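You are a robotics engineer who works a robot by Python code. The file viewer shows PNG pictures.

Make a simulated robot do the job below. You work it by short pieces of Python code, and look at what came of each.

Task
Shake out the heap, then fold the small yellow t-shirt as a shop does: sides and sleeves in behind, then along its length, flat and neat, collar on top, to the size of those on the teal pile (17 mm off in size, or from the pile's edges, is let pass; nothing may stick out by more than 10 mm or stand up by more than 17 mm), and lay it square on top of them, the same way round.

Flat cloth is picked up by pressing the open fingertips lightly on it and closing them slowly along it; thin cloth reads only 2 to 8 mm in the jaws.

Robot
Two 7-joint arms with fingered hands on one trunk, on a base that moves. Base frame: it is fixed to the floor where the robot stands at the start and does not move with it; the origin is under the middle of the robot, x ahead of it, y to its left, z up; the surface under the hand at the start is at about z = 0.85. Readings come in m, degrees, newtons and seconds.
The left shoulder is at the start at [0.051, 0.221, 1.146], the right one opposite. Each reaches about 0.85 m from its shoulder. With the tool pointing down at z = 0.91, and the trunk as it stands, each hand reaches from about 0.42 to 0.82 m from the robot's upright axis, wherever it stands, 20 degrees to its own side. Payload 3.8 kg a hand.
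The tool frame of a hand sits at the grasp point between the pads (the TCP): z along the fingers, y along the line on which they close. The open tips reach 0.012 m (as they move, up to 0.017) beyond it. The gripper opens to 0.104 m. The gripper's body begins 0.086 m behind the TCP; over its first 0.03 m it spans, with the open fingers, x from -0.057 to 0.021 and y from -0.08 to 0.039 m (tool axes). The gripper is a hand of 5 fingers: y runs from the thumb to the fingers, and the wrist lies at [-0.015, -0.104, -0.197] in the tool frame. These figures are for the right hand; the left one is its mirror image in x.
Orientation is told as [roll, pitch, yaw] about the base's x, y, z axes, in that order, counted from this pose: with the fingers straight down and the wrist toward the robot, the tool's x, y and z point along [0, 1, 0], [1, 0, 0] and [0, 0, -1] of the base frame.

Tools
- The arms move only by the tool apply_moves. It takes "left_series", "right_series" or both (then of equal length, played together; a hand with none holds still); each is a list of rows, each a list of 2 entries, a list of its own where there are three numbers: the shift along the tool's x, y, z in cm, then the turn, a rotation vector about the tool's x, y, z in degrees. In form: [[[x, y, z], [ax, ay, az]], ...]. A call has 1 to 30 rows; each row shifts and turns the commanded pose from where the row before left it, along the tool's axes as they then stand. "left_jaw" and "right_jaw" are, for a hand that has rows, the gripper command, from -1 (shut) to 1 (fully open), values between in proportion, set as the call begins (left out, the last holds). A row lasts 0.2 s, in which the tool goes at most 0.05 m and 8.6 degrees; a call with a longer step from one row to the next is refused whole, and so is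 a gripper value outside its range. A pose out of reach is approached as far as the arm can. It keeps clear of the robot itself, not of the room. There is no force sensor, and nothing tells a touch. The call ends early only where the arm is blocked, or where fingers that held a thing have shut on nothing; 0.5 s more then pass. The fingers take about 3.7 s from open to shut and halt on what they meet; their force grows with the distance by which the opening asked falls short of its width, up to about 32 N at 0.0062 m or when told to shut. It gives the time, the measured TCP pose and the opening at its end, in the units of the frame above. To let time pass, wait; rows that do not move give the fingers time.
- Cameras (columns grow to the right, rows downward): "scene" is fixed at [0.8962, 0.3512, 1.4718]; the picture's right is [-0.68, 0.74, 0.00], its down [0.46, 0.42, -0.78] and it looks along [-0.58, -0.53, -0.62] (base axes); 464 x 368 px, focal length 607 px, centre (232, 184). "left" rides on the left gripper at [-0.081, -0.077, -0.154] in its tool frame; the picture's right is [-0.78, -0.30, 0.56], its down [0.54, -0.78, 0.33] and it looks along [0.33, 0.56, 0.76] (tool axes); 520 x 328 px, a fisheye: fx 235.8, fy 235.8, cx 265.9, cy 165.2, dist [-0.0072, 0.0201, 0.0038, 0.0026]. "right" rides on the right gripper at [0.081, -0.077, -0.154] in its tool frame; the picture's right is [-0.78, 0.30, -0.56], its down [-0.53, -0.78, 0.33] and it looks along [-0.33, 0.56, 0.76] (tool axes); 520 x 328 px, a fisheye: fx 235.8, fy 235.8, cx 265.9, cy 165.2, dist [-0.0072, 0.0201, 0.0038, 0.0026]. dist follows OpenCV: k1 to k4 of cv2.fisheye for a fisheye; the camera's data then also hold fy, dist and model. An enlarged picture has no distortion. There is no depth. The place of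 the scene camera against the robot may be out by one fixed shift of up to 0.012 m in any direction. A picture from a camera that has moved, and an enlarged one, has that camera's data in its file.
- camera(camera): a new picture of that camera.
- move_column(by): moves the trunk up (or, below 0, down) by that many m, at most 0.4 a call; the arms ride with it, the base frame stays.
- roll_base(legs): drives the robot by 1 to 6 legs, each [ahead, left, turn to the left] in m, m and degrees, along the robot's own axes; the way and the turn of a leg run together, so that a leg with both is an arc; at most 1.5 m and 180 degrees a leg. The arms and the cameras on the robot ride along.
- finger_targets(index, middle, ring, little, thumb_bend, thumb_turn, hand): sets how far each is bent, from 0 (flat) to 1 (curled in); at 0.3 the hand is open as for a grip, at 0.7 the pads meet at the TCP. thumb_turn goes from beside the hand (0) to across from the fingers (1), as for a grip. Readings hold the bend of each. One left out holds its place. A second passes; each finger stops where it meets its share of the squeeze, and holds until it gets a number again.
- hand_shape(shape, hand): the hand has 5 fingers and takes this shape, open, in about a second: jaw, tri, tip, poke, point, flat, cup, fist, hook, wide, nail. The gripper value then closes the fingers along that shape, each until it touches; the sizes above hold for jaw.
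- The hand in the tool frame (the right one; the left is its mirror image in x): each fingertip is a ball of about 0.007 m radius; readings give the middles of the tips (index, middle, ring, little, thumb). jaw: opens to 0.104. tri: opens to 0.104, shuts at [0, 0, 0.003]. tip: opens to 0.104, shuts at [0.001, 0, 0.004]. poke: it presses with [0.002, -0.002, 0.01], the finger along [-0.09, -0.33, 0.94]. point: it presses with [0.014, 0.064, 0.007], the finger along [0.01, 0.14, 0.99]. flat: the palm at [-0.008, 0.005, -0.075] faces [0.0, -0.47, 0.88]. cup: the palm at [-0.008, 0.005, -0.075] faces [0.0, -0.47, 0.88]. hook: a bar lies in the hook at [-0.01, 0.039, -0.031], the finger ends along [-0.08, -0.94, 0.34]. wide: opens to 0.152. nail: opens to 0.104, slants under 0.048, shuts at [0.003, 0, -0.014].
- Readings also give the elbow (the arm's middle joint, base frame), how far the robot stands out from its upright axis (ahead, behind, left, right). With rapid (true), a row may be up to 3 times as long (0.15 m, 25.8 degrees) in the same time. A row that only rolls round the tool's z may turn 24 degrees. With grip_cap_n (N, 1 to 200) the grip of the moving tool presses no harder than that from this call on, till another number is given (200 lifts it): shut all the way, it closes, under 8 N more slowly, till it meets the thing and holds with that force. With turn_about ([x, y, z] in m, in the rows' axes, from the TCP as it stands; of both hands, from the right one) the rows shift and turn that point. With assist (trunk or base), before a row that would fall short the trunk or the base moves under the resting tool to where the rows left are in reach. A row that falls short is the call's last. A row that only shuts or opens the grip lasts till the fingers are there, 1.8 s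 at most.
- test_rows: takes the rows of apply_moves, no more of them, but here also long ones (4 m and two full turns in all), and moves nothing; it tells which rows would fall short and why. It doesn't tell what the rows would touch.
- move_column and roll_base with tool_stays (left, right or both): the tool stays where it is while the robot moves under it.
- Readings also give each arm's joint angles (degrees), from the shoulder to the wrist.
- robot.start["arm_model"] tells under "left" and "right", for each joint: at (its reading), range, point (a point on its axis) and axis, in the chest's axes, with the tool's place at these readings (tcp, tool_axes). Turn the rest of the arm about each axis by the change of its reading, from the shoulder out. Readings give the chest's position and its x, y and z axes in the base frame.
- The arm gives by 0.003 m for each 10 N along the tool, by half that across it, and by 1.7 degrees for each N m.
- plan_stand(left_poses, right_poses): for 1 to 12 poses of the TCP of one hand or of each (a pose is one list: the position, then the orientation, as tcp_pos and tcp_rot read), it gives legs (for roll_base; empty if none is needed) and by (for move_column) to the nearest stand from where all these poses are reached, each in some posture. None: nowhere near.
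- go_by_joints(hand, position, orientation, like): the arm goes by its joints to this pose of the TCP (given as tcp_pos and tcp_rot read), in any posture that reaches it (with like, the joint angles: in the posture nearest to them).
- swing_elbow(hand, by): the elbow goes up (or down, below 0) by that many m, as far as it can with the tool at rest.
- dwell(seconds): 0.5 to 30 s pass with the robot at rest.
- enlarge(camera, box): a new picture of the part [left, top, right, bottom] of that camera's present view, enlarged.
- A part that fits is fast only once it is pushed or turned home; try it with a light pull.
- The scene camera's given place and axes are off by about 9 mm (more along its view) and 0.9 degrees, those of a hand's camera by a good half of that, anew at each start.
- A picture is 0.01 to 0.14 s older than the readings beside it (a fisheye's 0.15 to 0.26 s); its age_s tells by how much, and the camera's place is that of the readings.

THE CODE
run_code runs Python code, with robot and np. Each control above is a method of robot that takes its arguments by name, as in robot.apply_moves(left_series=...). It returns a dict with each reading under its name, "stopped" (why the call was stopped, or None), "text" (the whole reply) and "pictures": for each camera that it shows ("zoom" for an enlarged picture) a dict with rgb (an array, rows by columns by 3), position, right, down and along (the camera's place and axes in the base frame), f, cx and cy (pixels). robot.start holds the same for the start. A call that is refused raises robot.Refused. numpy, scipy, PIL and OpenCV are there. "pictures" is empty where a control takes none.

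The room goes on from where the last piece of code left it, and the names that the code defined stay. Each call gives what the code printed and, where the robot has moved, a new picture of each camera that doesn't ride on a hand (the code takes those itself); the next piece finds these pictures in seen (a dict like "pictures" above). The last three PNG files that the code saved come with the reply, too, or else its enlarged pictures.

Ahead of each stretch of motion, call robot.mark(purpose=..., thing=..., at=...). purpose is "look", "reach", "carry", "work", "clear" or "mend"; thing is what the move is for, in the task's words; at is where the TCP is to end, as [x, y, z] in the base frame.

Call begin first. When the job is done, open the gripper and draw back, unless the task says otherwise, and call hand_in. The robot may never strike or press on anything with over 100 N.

Request:
begin()

```text
The code runs in /workdir/runs/start0.
t: 0.0
left_tcp_pos: [0.5353, 0.2357, 1.0908]
left_tcp_rot: [-0.1, 0.2, -0.4]
left_grip_width: 0.1036
left_shape: jaw
left_bend: [0.3, 0.3, 0.3, 0.3, 0.3, 0.97]
left_fingertips: [[-0.006, 0.0584, 0.0035], [0.0108, 0.0589, 0.0044], [0.0281, 0.0601, 0.0], [0.0425, 0.0562, -0.0189], [0.0001, -0.0586, 0.0026]]
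left_joint angles: [79.4, 53.6, -42.3, 109.4, 61.8, -97.6, 40.3]
left_elbow: [0.2369, 0.4441, 1.1051]
right_tcp_pos: [0.5479, -0.1626, 1.112]
right_tcp_rot: [0.0, -0.1, 0.5]
right_grip_width: 0.1036
right_shape: jaw
right_bend: [0.3, 0.3, 0.3, 0.3, 0.3, 0.97]
right_fingertips: [[0.0057, 0.0578, 0.0026], [-0.0112, 0.0585, 0.0043], [-0.0281, 0.059, 0.0001], [-0.0431, 0.0579, -0.0191], [0.0002, -0.0587, 0.0016]]
right_joint angles: [86.7, 40.8, -47.6, 104.5, -122.6, 102.7, -134.0]
right_elbow: [0.285, -0.395, 1.118]
trunk travel left (down, up): [-0.224, 0.233]
robot x, y, heading: [0.0014, 0.0021, 0.0]
stands out: [0.62, 0.32, 0.52, 0.48]
chest position: [0.0115, -0.0002, 1.151]
chest axes: [[0.9898, 0.0, -0.1425], [0.0, 1.0, 0.0], [0.1425, 0.0, 0.9898]]
at 0 s; pictures: scene
```

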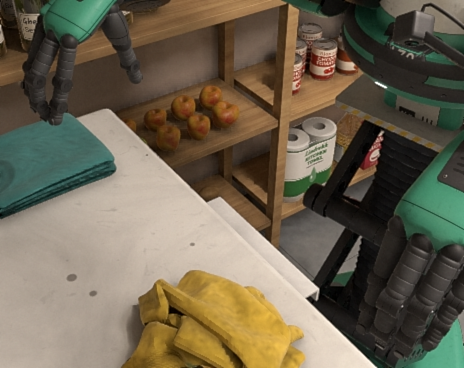

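```python
from PIL import Image
import json
print({k:v for k,v in robot.start.items() if k not in('pictures','text')})
def save(p,name,s=2):
    im=Image.fromarray(p['rgb']); im=im.resize((im.width*s,im.height*s),Image.LANCZOS); im.save(name)
P={}
for c in ['scene','left','right']:
    r=robot.camera(camera=c); P[c]=r['pictures'][c]
    print(c,{k:v for k,v in P[c].items() if k!='rgb'})
    save(P[c],c+'.png')
```

```text
{'stopped': None, 't': 0.0, 'left_tcp_pos': [0.5353, 0.2357, 1.0908], 'left_tcp_rot': [-0.1, 0.2, -0.4], 'left_grip_width': 0.1036, 'left_shape': 'jaw', 'left_bend': [0.3, 0.3, 0.3, 0.3, 0.3, 0.97], 'left_fingertips': [[-0.006, 0.0584, 0.0035], [0.0108, 0.0589, 0.0044], [0.0281, 0.0601, 0.0], [0.0425, 0.0562, -0.0189], [0.0001, -0.0586, 0.0026]], 'left_joint angles': [79.4, 53.6, -42.3, 109.4, 61.8, -97.6, 40.3], 'left_elbow': [0.2369, 0.4441, 1.1051], 'right_tcp_pos': [0.5479, -0.1626, 1.112], 'right_tcp_rot': [0.0, -0.1, 0.5], 'right_grip_width': 0.1036, 'right_shape': 'jaw', 'right_bend': [0.3, 0.3, 0.3, 0.3, 0.3, 0.97], 'right_fingertips': [[0.0057, 0.0578, 0.0026], [-0.0112, 0.0585, 0.0043], [-0.0281, 0.059, 0.0001], [-0.0431, 0.0579, -0.0191], [0.0002, -0.0587, 0.0016]], 'right_joint angles': [86.7, 40.8, -47.6, 104.5, -122.6, 102.7, -134.0], 'right_elbow': [0.285, -0.395, 1.118], 'trunk travel left (down, up)': [-0.224, 0.233], 'robot x, y, heading': [0.0014, 0.0021, 0.0], 'stands out': [0.62, 0.32, 0.52, 0.48], 'chest position': [0.0115, -0.0002, 1.151], 'chest axes': [[0.9898, 0.0, -0.1425], [0.0, 1.0, 0.0], [0.1425, 0.0, 0.9898]], 'arm_model': {'left': {'at': [79.36, 53.63, -42.28, 109.44, 61.81, -97.56, 40.29], 'range': [[-66.0, 170.0], [-23.0, 147.0], [-147.0, 147.0], [2.0, 144.0], [-164.0, 164.0], [-115.0, 115.0], [-172.0, 172.0]], 'point':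 [[0.0396, 0.1521, 0.0002], [0.0396, 0.2211, 0.0002], [0.0907, 0.2916, -0.0093], [0.2296, 0.4444, -0.0131], [0.2983, 0.3953, 0.0559], [0.3957, 0.2516, 0.196], [0.4346, 0.2514, 0.1571]], 'axis': [[0.0, -1.0, 0.0], [0.1843, 0.0, 0.9829], [-0.5829, -0.8052, 0.1093], [0.4615, -0.4387, -0.7711], [-0.4367, 0.6442, -0.6279], [-0.4625, -0.7595, -0.4575], [-0.7074, 0.0051, 0.7068]], 'slides': [False, False, False, False, False, False, False], 'tcp': [0.5266, 0.2357, 0.0152], 'tool_axes': [[0.0072, 1.0, 0.0], [0.9902, -0.0071, 0.1396], [0.1396, -0.001, -0.9902]]}, 'right': {'at': [86.67, 40.81, -47.64, 104.53, -122.63, 102.66, -133.95], 'range': [[-66.0, 170.0], [-23.0, 147.0], [-147.0, 147.0], [2.0, 144.0], [-164.0, 164.0], [-115.0, 115.0], [-172.0, 172.0]], 'point': [[0.0396, -0.1521, 0.0002], [0.0396, -0.2211, 0.0002], [0.1058, -0.2784, -0.0036], [0.2757, -0.3954, 0.0065], [0.3343, -0.336, 0.0767], [0.4045, -0.1786, 0.2183], [0.4436, -0.1783, 0.1797]], 'axis': [[0.0, -1.0, 0.0], [-0.0578, 0.0, -0.9983], [0.7557, -0.6535, -0.0438], [-0.3969, -0.51, 0.7631], [0.3148, 0.7054, 0.6351], [-0.5121, 0.6896, -0.5121], [0.7108, 0.0055, -0.7034]], 'slides': [False, False, False, False, False, False, False], 'tcp': [0.5362, -0.1626, 0.0382], 'tool_axes': [[-0.0082, 1.0, -0.0005], [0.9895, 0.0082, 0.1444], [0.1444, 0.0007, -0.9895]]}}}
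scene {'position': array([0.8962, 0.3512, 1.4718]), 'right': array([-0.6774,  0.7356,  0.    ]), 'down': array([ 0.4583,  0.4221, -0.7822]), 'along': array([-0.5754, -0.5298, -0.6231]), 'f': 606.6, 'cx': 232.0, 'cy': 184.0, 'age_s': 0.096}
left {'position': array([0.4575, 0.1552, 1.2453]), 'right': array([-0.3034, -0.7741, -0.5556]), 'down': array([-0.7748,  0.5399, -0.3291]), 'along': array([ 0.5547,  0.3306, -0.7636]), 'f': 235.8, 'cx': 265.9, 'cy': 165.2, 'fy': 235.8, 'dist': array([-0.0072,  0.0201,  0.0038,  0.0026]), 'model': 'fisheye', 'age_s': 0.2}
right {'position': array([ 0.4694, -0.0818,  1.2655]), 'right': array([ 0.3026, -0.7745,  0.5555]), 'down': array([-0.7719, -0.5411, -0.3339]), 'along': array([ 0.5592, -0.3277, -0.7616]), 'f': 235.8, 'cx': 265.9, 'cy': 165.2, 'fy': 235.8, 'dist': array([-0.0072,  0.0201,  0.0038,  0.0026]), 'model': 'fisheye', 'age_s': 0.226}
at 0 s; pictures: scene.png, left.png, right.png
```

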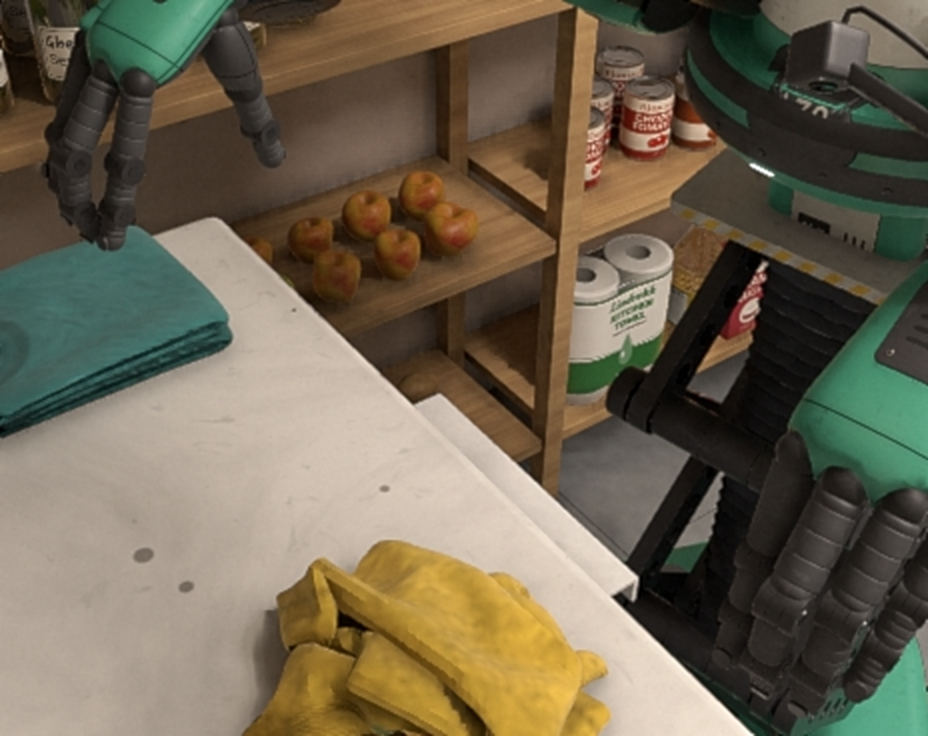

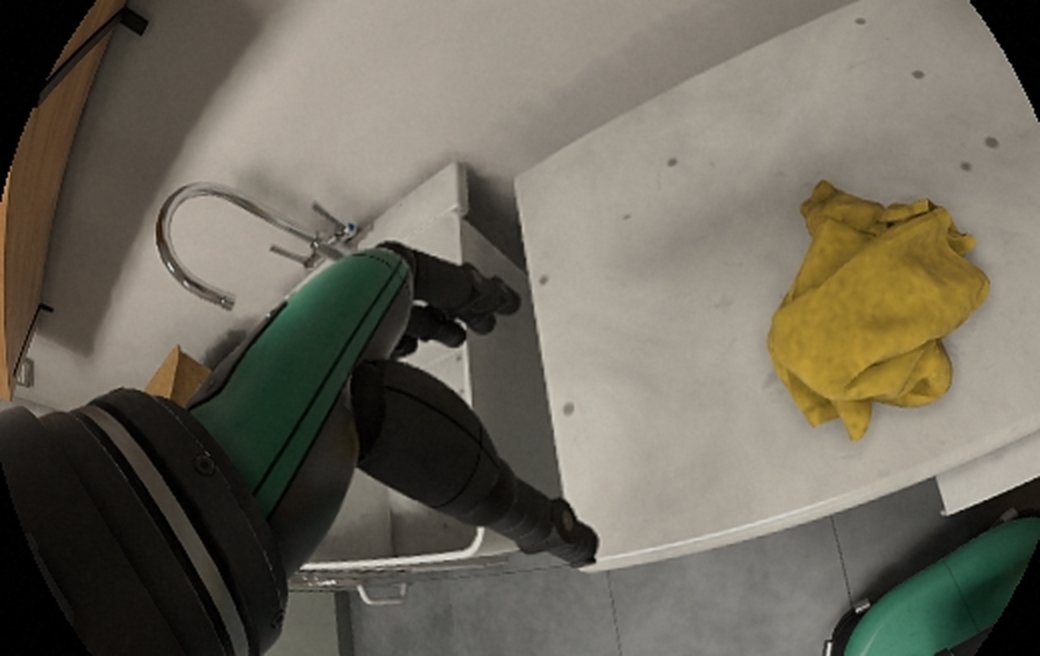

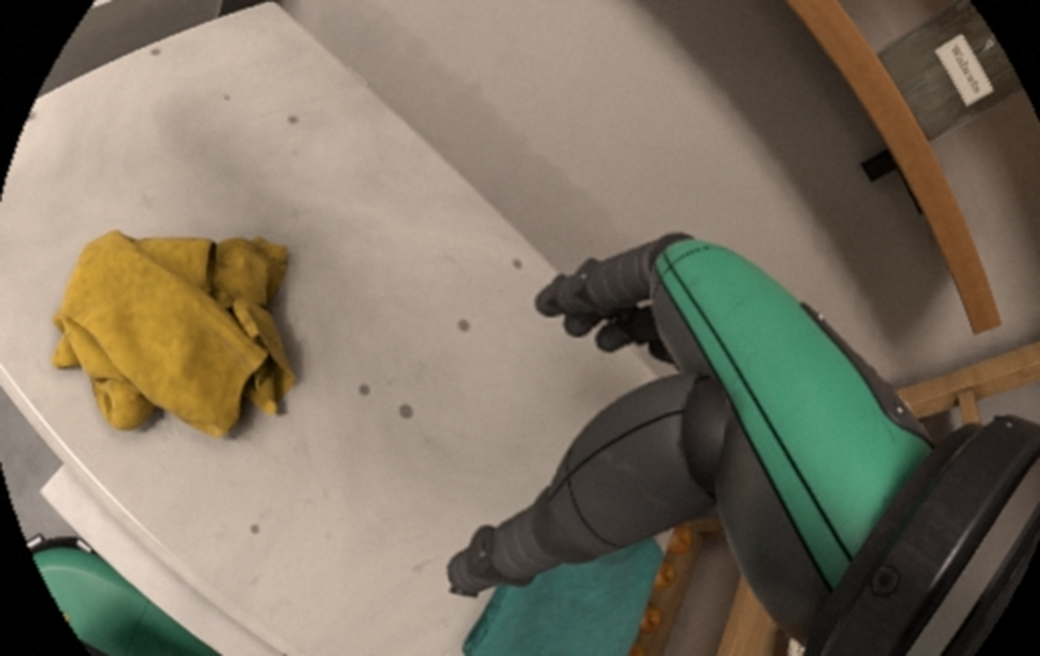

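```python
import cv2
from scipy.spatial.transform import Rotation as Rot
from PIL import ImageDraw
def proj(p,X):
    X=np.asarray(X,float); d=X-p['position']
    x=d@p['right']; y=d@p['down']; z=d@p['along']
    if p.get('model')=='fisheye':
        r=np.hypot(x,y); th=np.arctan2(r,z); k=p['dist']
        td=th*(1+k[0]*th**2+k[1]*th**4+k[2]*th**6+k[3]*th**8)
        s=td/np.maximum(r,1e-9)
        u=p['cx']+p['f']*x*s; v=p['cy']+p.get('fy',p['f'])*y*s
        bad=th>1.35
    else:
        u=p['cx']+p['f']*x/z; v=p['cy']+p['f']*y/z; bad=z<=0
    u=np.where(bad,-1e4,u); v=np.where(bad,-1e4,v)
    return np.stack([u,v],-1)
def ray(p,u,v):
    a=(u-p['cx'])/p['f']; b=(v-p['cy'])/p.get('fy',p['f'])
    if p.get('model')=='fisheye':
        td=np.hypot(a,b); th=td; k=p['dist']
        for _ in range(20):
            th=th-(th*(1+k[0]*th**2+k[1]*th**4+k[2]*th**6+k[3]*th**8)-td)/(1+3*k[0]*th**2+5*k[1]*th**4+7*k[2]*th**6+9*k[3]*th**8)
        s=np.sin(th)/max(td,1e-9)
        d=p['right']*a*s+p['down']*b*s+p['along']*np.cos(th)
    else: d=p['right']*a+p['down']*b+p['along']
    return d/np.linalg.norm(d)
def hit(p,u,v,z=0.85):
    d=ray(p,u,v); return p['position']+d*(z-p['position'][2])/d[2]
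def tri(obs):
    A=np.zeros((3,3));b=np.zeros(3)
    for p,u,v in obs:
        d=ray(p,u,v); M=np.eye(3)-np.outer(d,d); A+=M;b+=M@p['position']
    X=np.linalg.solve(A,b)
    return X,[round(float(np.linalg.norm(np.cross(X-p['position'],ray(p,u,v)))),4) for p,u,v in obs]
def top(p,name=None,z=0.85,xr=(0.25,1.05),yr=(-0.65,0.65),res=0.00125,grid=0.05):
    # up = +x, left = +y
    xs=np.arange(xr[1],xr[0],-res); ys=np.arange(yr[1],yr[0],-res)
    X=np.stack([np.repeat(xs[:,None],len(ys),1),np.repeat(ys[None],len(xs),0),np.full((len(xs),len(ys)),z)],-1)
    uv=proj(p,X).astype(np.float32)
    im=cv2.remap(p['rgb'],uv[...,0],uv[...,1],cv2.INTER_CUBIC)
    raw=im.copy()
    I=Image.fromarray(im); D=ImageDraw.Draw(I,'RGBA')
    if grid:
        for x in np.arange(np.ceil(xr[0]/grid)*grid,xr[1],grid):
            r=(xr[1]-x)/res; D.line([(0,r),(I.width,r)],fill=(0,0,255,50)); D.text((2,r),'%.2f'%x,fill=(255,0,0,255))
        for y in np.arange(np.ceil(yr[0]/grid)*grid,yr[1],grid):
            c=(yr[1]-y)/res; D.line([(c,0),(c,I.height)],fill=(0,0,255,50)); D.text((c+1,2),'%.2f'%y,fill=(255,0,0,255))
    if name: I.save(name)
    return raw
for c in P: top(P[c],'top_'+c+'.png')
```

```text
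at 0 s; pictures: top_scene.png, top_left.png, top_right.png
```

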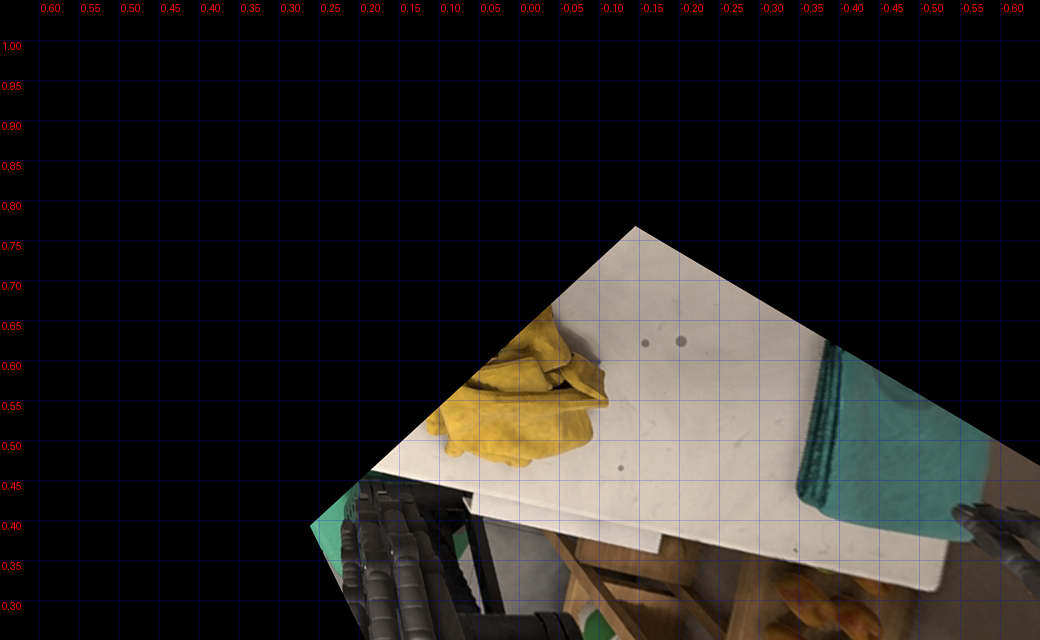

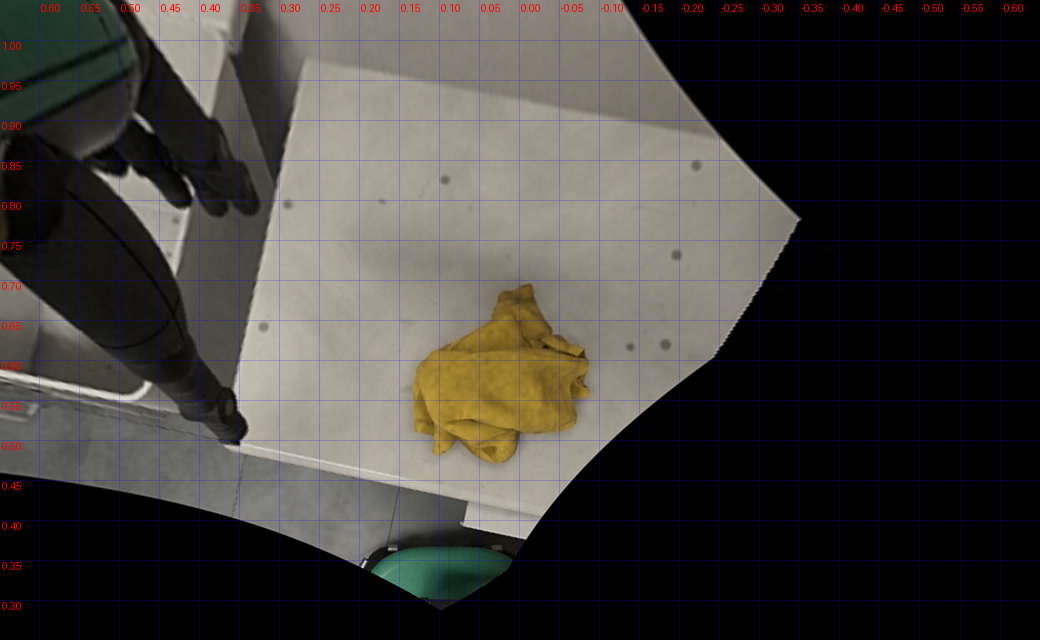

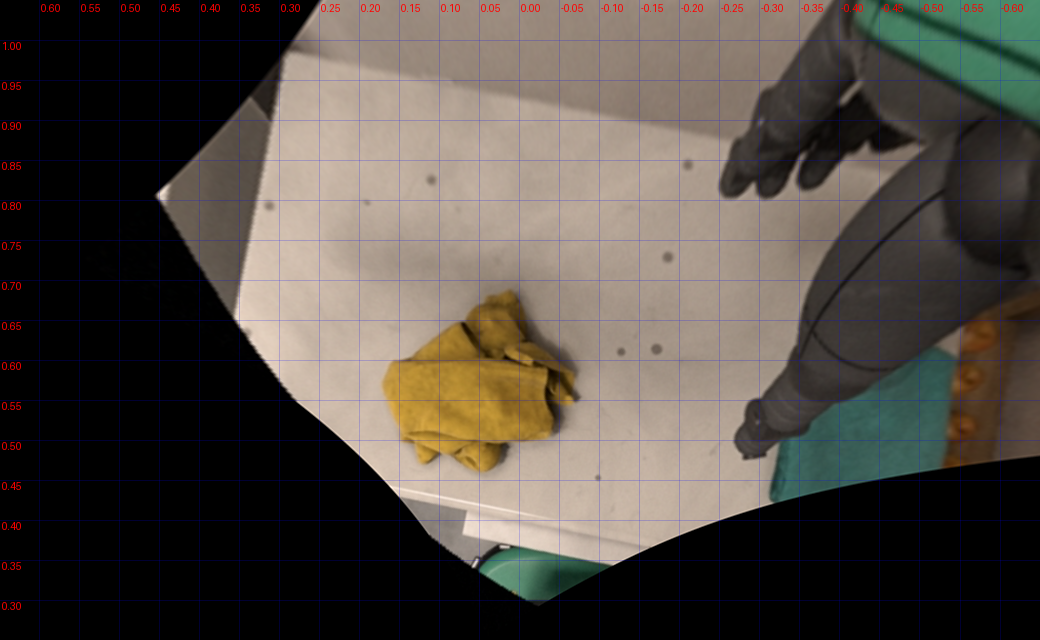

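```python
def refine(p,u,v,r=6):
    g=p['rgb'].astype(float).mean(2); u0,v0=int(round(u)),int(round(v))
    for _ in range(2):
        w=g[max(v0-r,0):v0+r+1,max(u0-r,0):u0+r+1]
        bg=np.median(np.r_[w[0],w[-1],w[:,0],w[:,-1]]); d=np.clip(bg-w,0,None); d=np.clip(d-0.4*d.max(),0,None)
        yy,xx=np.mgrid[:w.shape[0],:w.shape[1]]
        u=(d*xx).sum()/d.sum()+max(u0-r,0); v=(d*yy).sum()/d.sum()+max(v0-r,0); u0,v0=int(round(u)),int(round(v))
    return u,v
S={'A':dict(scene=(93,293),left=(482.5,83),right=(182,195)),
'B':dict(scene=(72,277),left=(495.5,71),right=(202.5,205.5)),
'C':dict(left=(459,37),right=(231.5,162.5)),
'D':dict(left=(430,10),right=(258,132)),
'E':dict(left=(336,80.5),right=(146,60)),
'F':dict(left=(272,139.5),right=(77.5,25.5)),
'G':dict(left=(313,108),right=(113,48.5)),
'H':dict(scene=(192,244),right=(127,264))}
S0={}
for k,o in S.items():
    obs=[(P[c],*refine(P[c],*uv)) for c,uv in o.items()]
    S0[k]={c:refine(P[c],*uv) for c,uv in o.items()}
    print(k,tri(obs),[np.round(hit(*ob),3) for ob in obs])
r=robot.enlarge(camera='scene',box=[0,100,140,230]); Z1=r['pictures']['zoom']; print({k:v for k,v in Z1.items() if k!='rgb'},Z1['rgb'].shape)
r=robot.enlarge(camera='scene',box=[110,250,320,368])
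r=robot.enlarge(camera='right',box=[10,100,160,230])
```

```text
A (array([ 0.61718951, -0.13579282,  0.85564189]), [0.0154, 0.0029, 0.0128]) [array([ 0.621, -0.156,  0.85 ]), array([ 0.617, -0.137,  0.85 ]), array([ 0.611, -0.126,  0.85 ])]
B (array([ 0.62018523, -0.17993337,  0.85500615]), [0.0152, 0.0028, 0.0127]) [array([ 0.624, -0.201,  0.85 ]), array([ 0.62 , -0.182,  0.85 ]), array([ 0.614, -0.17 ,  0.85 ])]
C (array([ 0.71926016, -0.18014254,  0.86675323]), [0.0007, 0.0007]) [array([ 0.732, -0.195,  0.85 ]), array([ 0.729, -0.184,  0.85 ])]
D (array([ 0.82803991, -0.20414612,  0.86690322]), [0.0008, 0.0008]) [array([ 0.843, -0.22 ,  0.85 ]), array([ 0.844, -0.209,  0.85 ])]
E (array([0.80155776, 0.09842489, 0.8766908 ]), [0.0007, 0.0007]) [array([0.825, 0.094, 0.85 ]), array([0.825, 0.111, 0.85 ])]
F (array([0.75303458, 0.28024339, 0.90640855]), [0.0052, 0.0052]) [array([0.794, 0.299, 0.85 ]), array([0.805, 0.341, 0.85 ])]
G (array([0.77258296, 0.17135775, 0.88052742]), [0.0004, 0.0004]) [array([0.798, 0.173, 0.85 ]), array([0.797, 0.192, 0.85 ])]
H (array([ 0.46422255, -0.10582599,  0.86333888]), [0.0139, 0.0139]) [array([ 0.465, -0.125,  0.85 ]), array([ 0.453, -0.097,  0.85 ])]
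{'position': array([0.8962, 0.3512, 1.4718]), 'right': array([-0.6774,  0.7356,  0.    ]), 'down': array([ 0.4583,  0.4221, -0.7822]), 'along': array([-0.5754, -0.5298, -0.6231]), 'f': 1717.2, 'cx': 656.7, 'cy': 237.8, 'age_s': 0.096} (368, 464, 3)
at 0 s; pictures: 005_zoom.png, 006_zoom.png, 007_zoom.png
```

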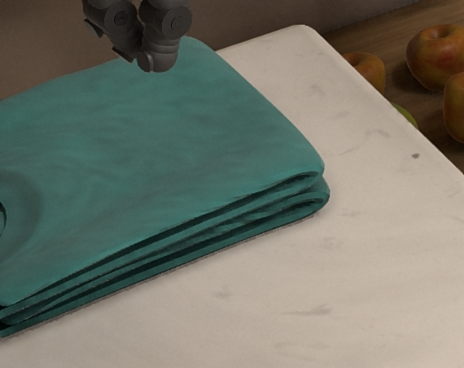

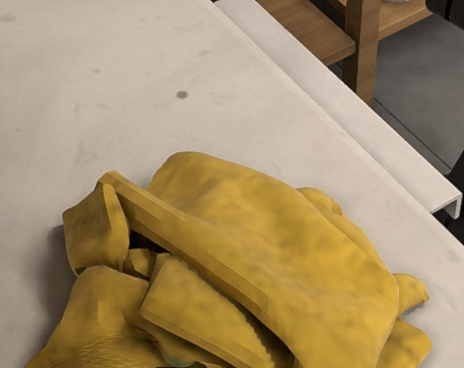

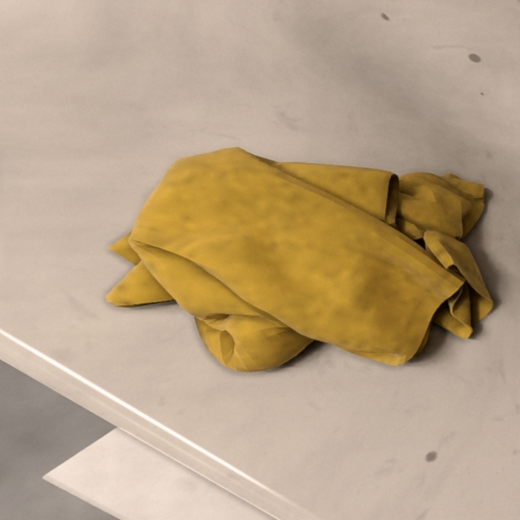

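```python
def zoom(c,box,name=None,s=2):
    r=robot.enlarge(camera=c,box=box); p=r['pictures']['zoom']
    if name: save(p,name,s)
    return p
Za=zoom('left',[375,85,505,225],'a.png'); Zb=zoom('right',[20,105,155,225],'b.png'); Zc=zoom('scene',[115,265,245,368],'c.png')
for z in (Za,Zb,Zc): print({k:v for k,v in z.items() if k!='rgb'},z['rgb'].shape)
```

```text
{'position': array([0.4575, 0.1552, 1.2453]), 'right': array([-0.3034, -0.7741, -0.5556]), 'down': array([-0.7748,  0.5399, -0.3291]), 'along': array([ 0.5547,  0.3306, -0.7636]), 'f': 460.3, 'cx': -230.2, 'cy': 294.1, 'age_s': 0.2} (520, 520, 3)
{'position': array([ 0.4694, -0.0818,  1.2655]), 'right': array([ 0.3026, -0.7745,  0.5555]), 'down': array([-0.7719, -0.5411, -0.3339]), 'along': array([ 0.5592, -0.3277, -0.7616]), 'f': 442.9, 'cx': 745.2, 'cy': 260.4, 'age_s': 0.226} (520, 520, 3)
{'position': array([0.8962, 0.3512, 1.4718]), 'right': array([-0.6774,  0.7356,  0.    ]), 'down': array([ 0.4583,  0.4221, -0.7822]), 'along': array([-0.5754, -0.5298, -0.6231]), 'f': 2165.2, 'cx': 417.6, 'cy': -288.7, 'age_s': 0.096} (368, 464, 3)
at 0 s; pictures: a.png, b.png, c.png
```

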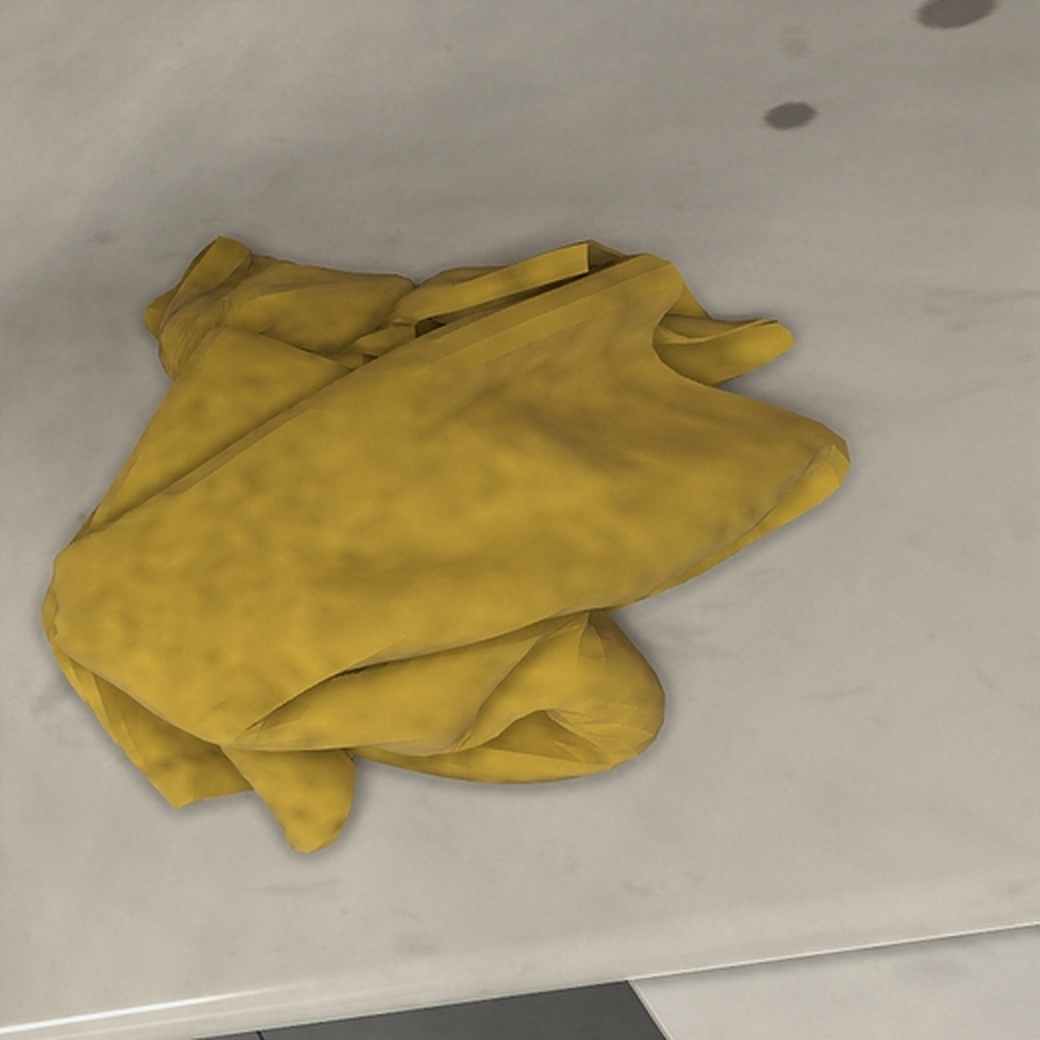

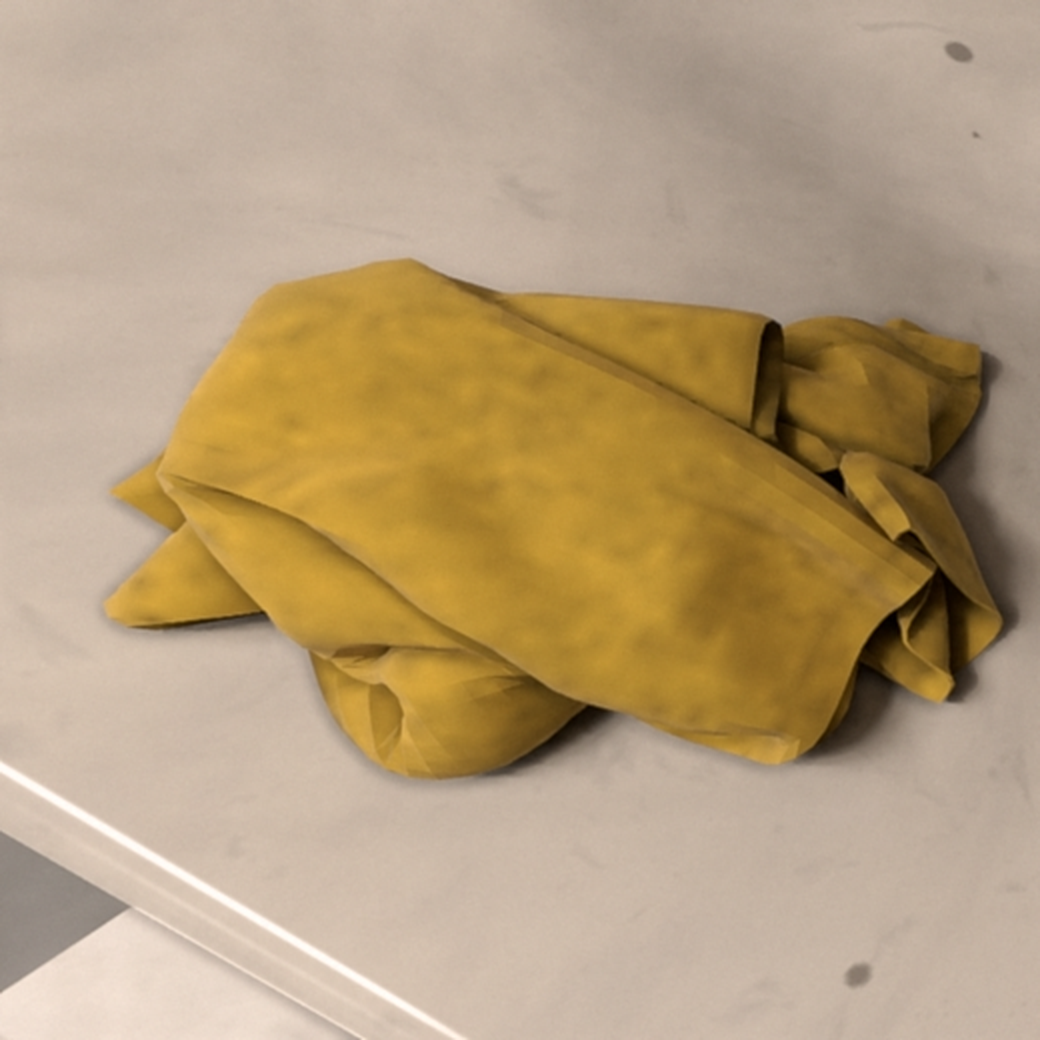

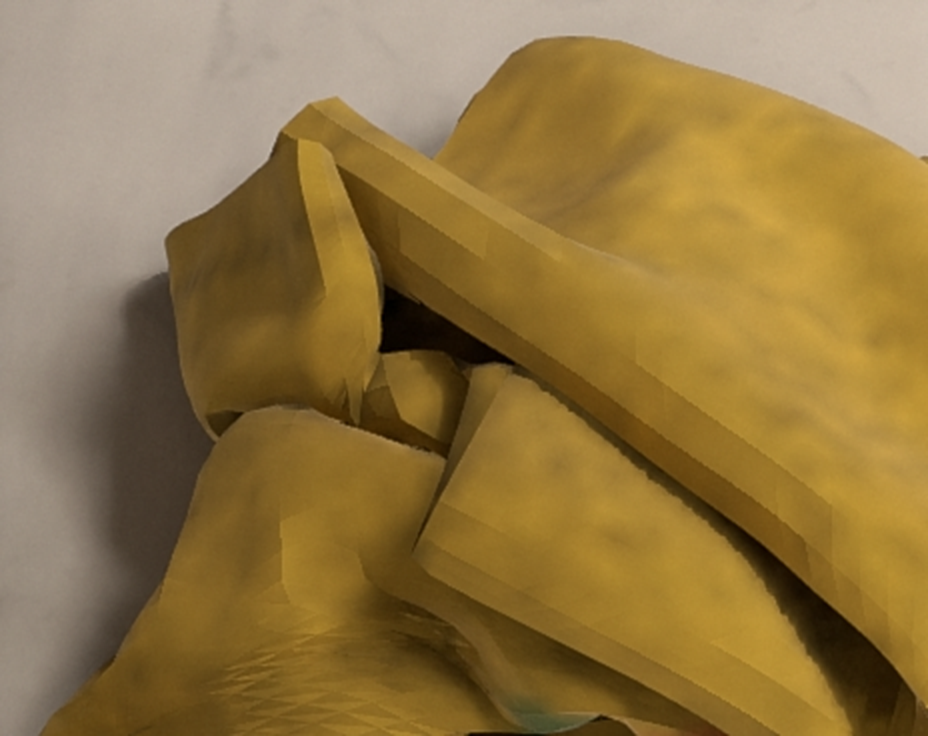

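```python
TH=np.radians(-10.6); U=np.array([np.cos(TH),np.sin(TH),0]); V=np.array([-np.sin(TH),np.cos(TH),0]); W=np.array([0,0,1.])
def toT(X): X=np.asarray(X); return np.stack([X@U,X@V,X@W],-1)
def toB(T): T=np.asarray(T,float); return T[...,0:1]*U+T[...,1:2]*V+T[...,2:3]*W
def view(p,name,yaw,pitch,fov=100,n=700):
    a=np.array([np.cos(np.radians(pitch))*np.cos(np.radians(yaw)),np.cos(np.radians(pitch))*np.sin(np.radians(yaw)),np.sin(np.radians(pitch))])
    r=np.cross(a,W); r/=np.linalg.norm(r); d=np.cross(a,r); f=n/2/np.tan(np.radians(fov/2))
    yy,xx=np.mgrid[:n,:n]; X=p['position']+a+((xx-n/2)/f)[...,None]*r+((yy-n/2)/f)[...,None]*d
    uv=proj(p,X).astype(np.float32); im=cv2.remap(p['rgb'],uv[...,0],uv[...,1],cv2.INTER_CUBIC)
    Image.fromarray(im).save(name)
    return dict(rgb=im,position=p['position'],right=r,down=d,along=a,f=f,cx=n/2,cy=n/2)
VL=view(P['left'],'a.png',30,0,120); VR=view(P['right'],'b.png',-45,0,120)
for c,pts in (('right',[(395,0),(440,65),(470,120),(488,166),(499,163),(415,0),(433,85),(445,78)]),('left',[(70,12),(62,8),(20,50),(25,155),(4,198),(63,0),(30,100)])):
    for uv in pts:
        d=toT(ray(P[c],*uv)); print(c,uv,np.round(d,3),'slope z/u %.3f'%(d[2]/d[0]),'at wall',np.round(toT(P[c]['position'])+d*(0.91-toT(P[c]['position'])[0])/d[0],3))
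```

```text
right (395, 0) [ 0.998 -0.065 -0.018] slope z/u -0.018 at wall [ 0.91  -0.022  1.258]
right (440, 65) [ 0.936 -0.352 -0.02 ] slope z/u -0.021 at wall [ 0.91  -0.157  1.256]
right (470, 120) [ 0.83  -0.558 -0.013] slope z/u -0.016 at wall [ 0.91  -0.286  1.259]
right (488, 166) [ 0.715 -0.699 -0.011] slope z/u -0.015 at wall [ 0.91  -0.418  1.259]
right (499, 163) [ 0.712 -0.701  0.033] slope z/u 0.046 at wall [ 0.91  -0.421  1.285]
right (415, 0) [ 0.993 -0.109  0.043] slope z/u 0.044 at wall [ 0.91  -0.042  1.284]
right (433, 85) [ 0.913 -0.398 -0.085] slope z/u -0.093 at wall [ 0.91  -0.183  1.225]
right (445, 78) [ 0.916 -0.399 -0.029] slope z/u -0.031 at wall [ 0.91  -0.183  1.252]
left (70, 12) [0.809 0.566 0.157] slope z/u 0.194 at wall [0.91  0.579 1.34 ]
left (62, 8) [0.803 0.566 0.189] slope z/u 0.235 at wall [0.91  0.581 1.36 ]
left (20, 50) [0.668 0.704 0.239] slope z/u 0.357 at wall [0.91  0.752 1.42 ]
left (25, 155) [0.423 0.904 0.069] slope z/u 0.163 at wall [0.91  1.282 1.325]
left (4, 198) [0.268 0.959 0.096] slope z/u 0.357 at wall [0.91  1.986 1.42 ]
left (63, 0) [0.815 0.544 0.201] slope z/u 0.247 at wall [0.91  0.563 1.366]
left (30, 100) [0.578 0.806 0.128] slope z/u 0.221 at wall [0.91  0.919 1.354]
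at 0 s; pictures: a.png, b.png
```

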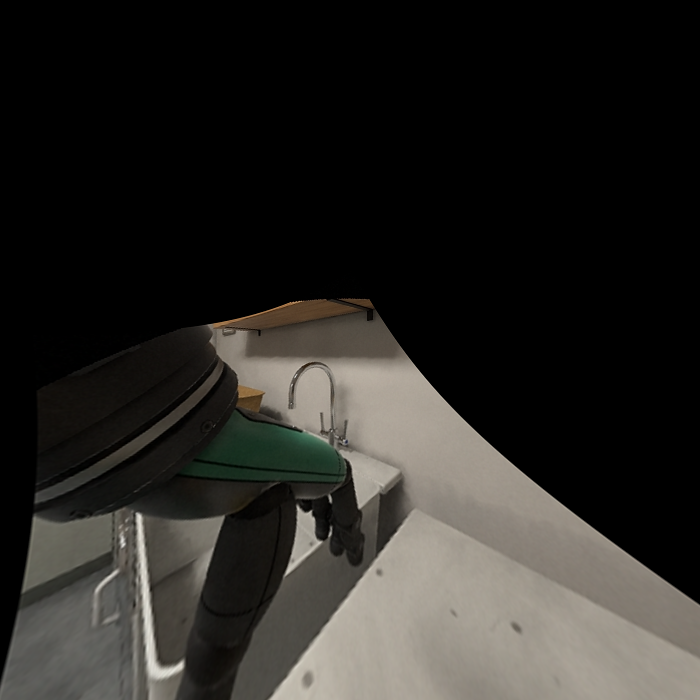

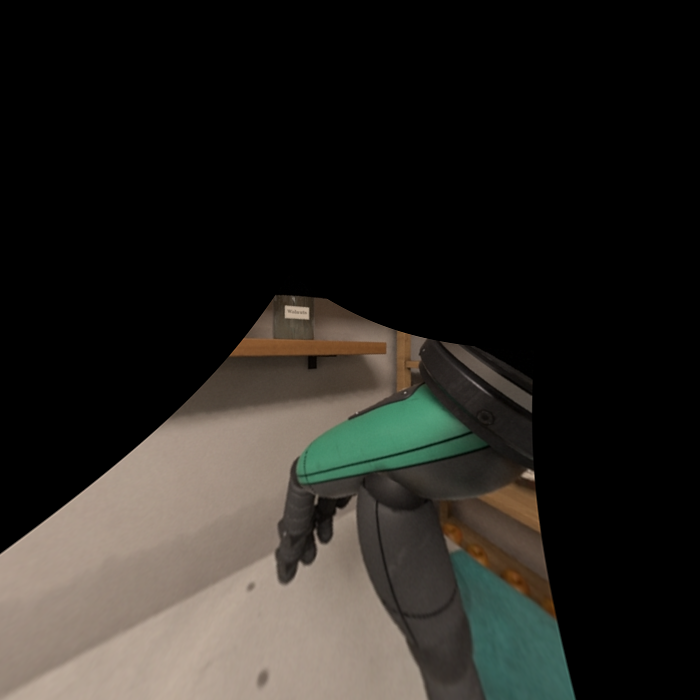

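```python
Za=zoom('left',[435,88,500,153],'a.png'); Zb=zoom('right',[95,140,160,215],'b.png'); Zc=zoom('right',[95,108,155,168],'c.png')
```

```text
at 0 s; pictures: a.png, b.png, c.png
```

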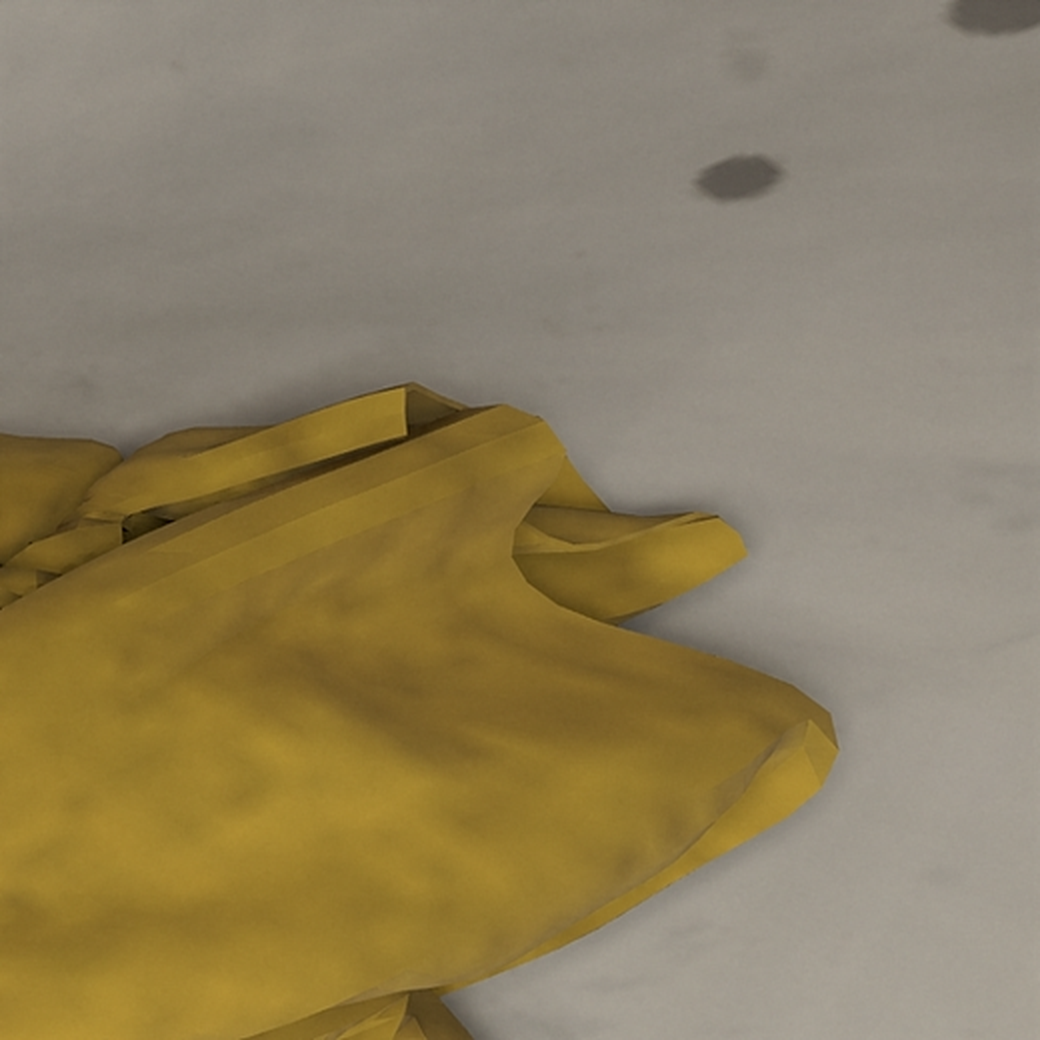

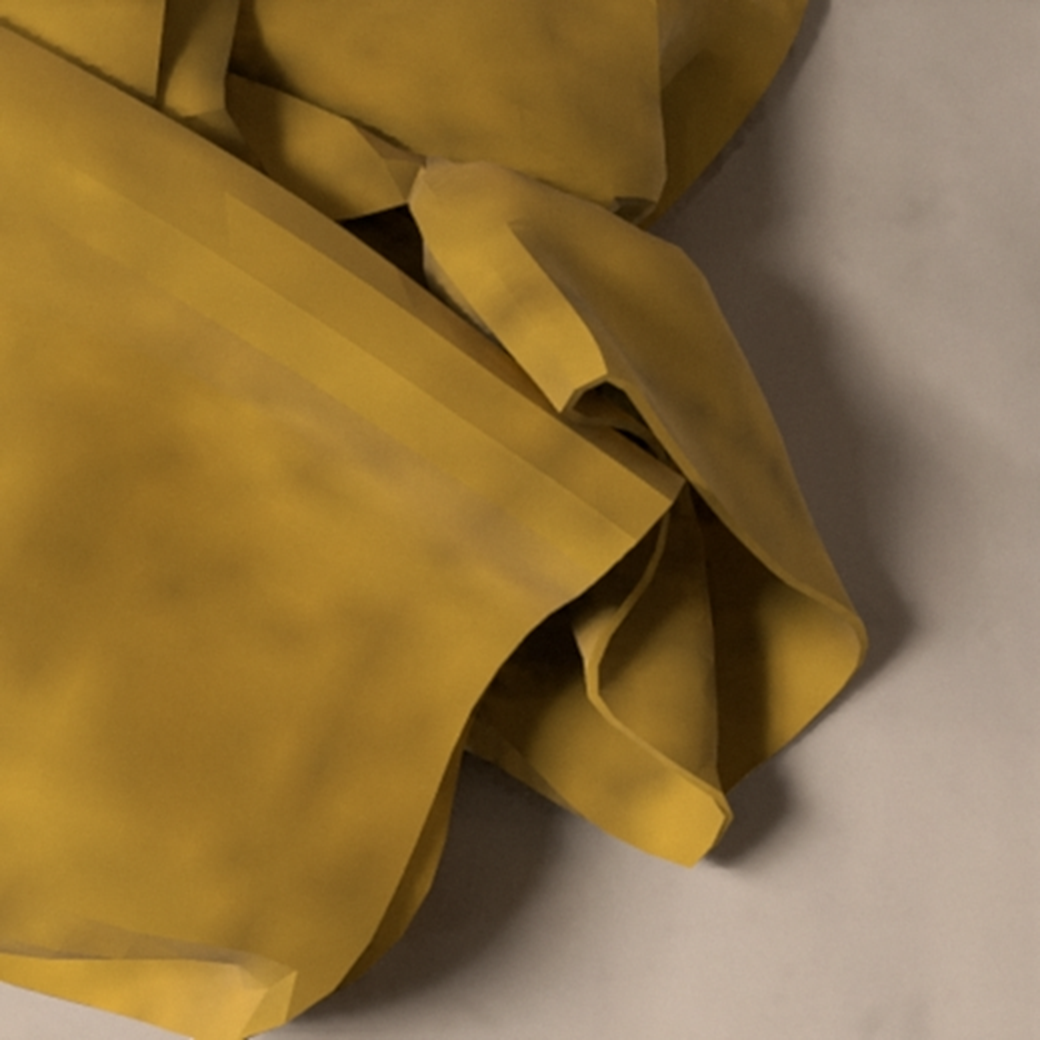

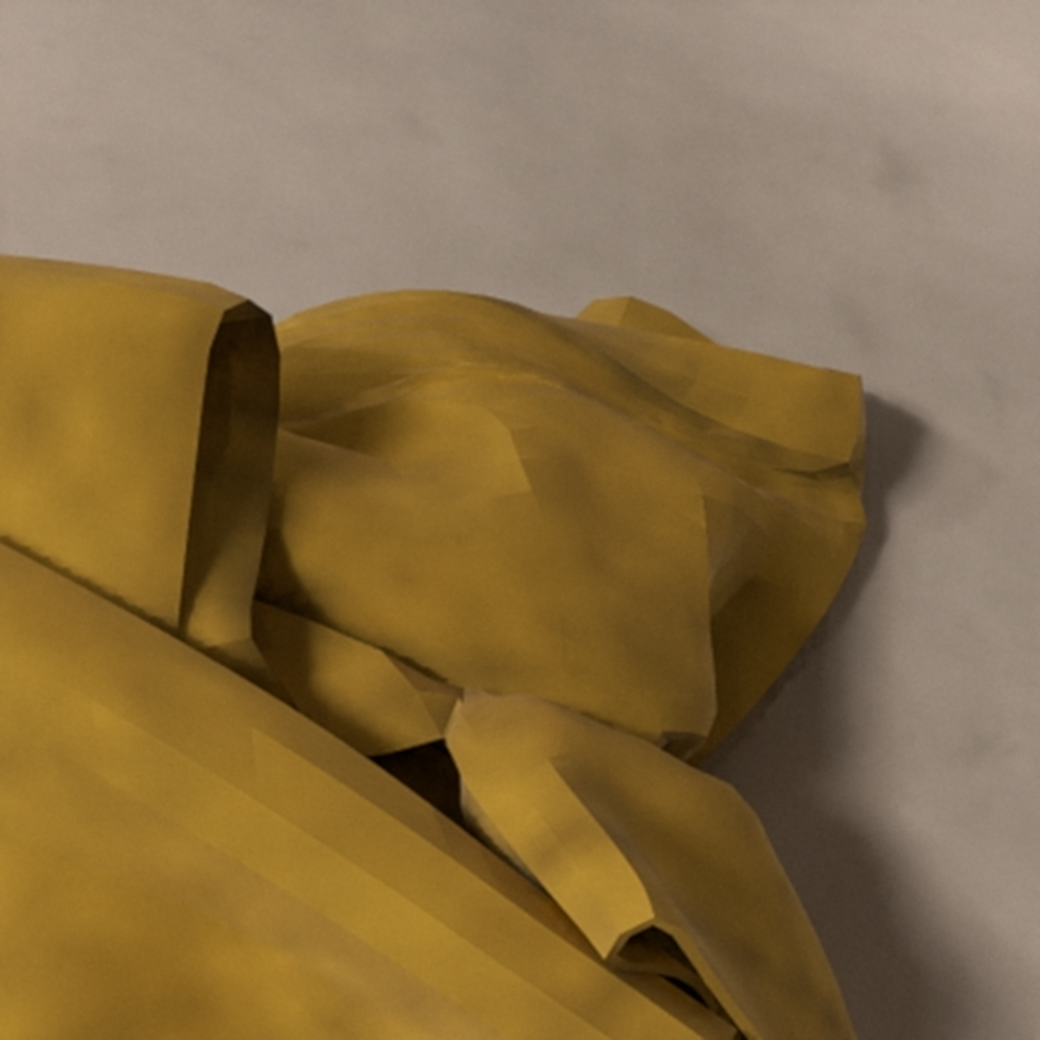

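```python
Zd=zoom('scene',[185,305,265,368],'a.png'); Ze=zoom('scene',[0,150,80,220],'b.png'); Zf=zoom('scene',[225,275,320,368],'c.png')
```

```text
at 0 s; pictures: a.png, b.png, c.png
```

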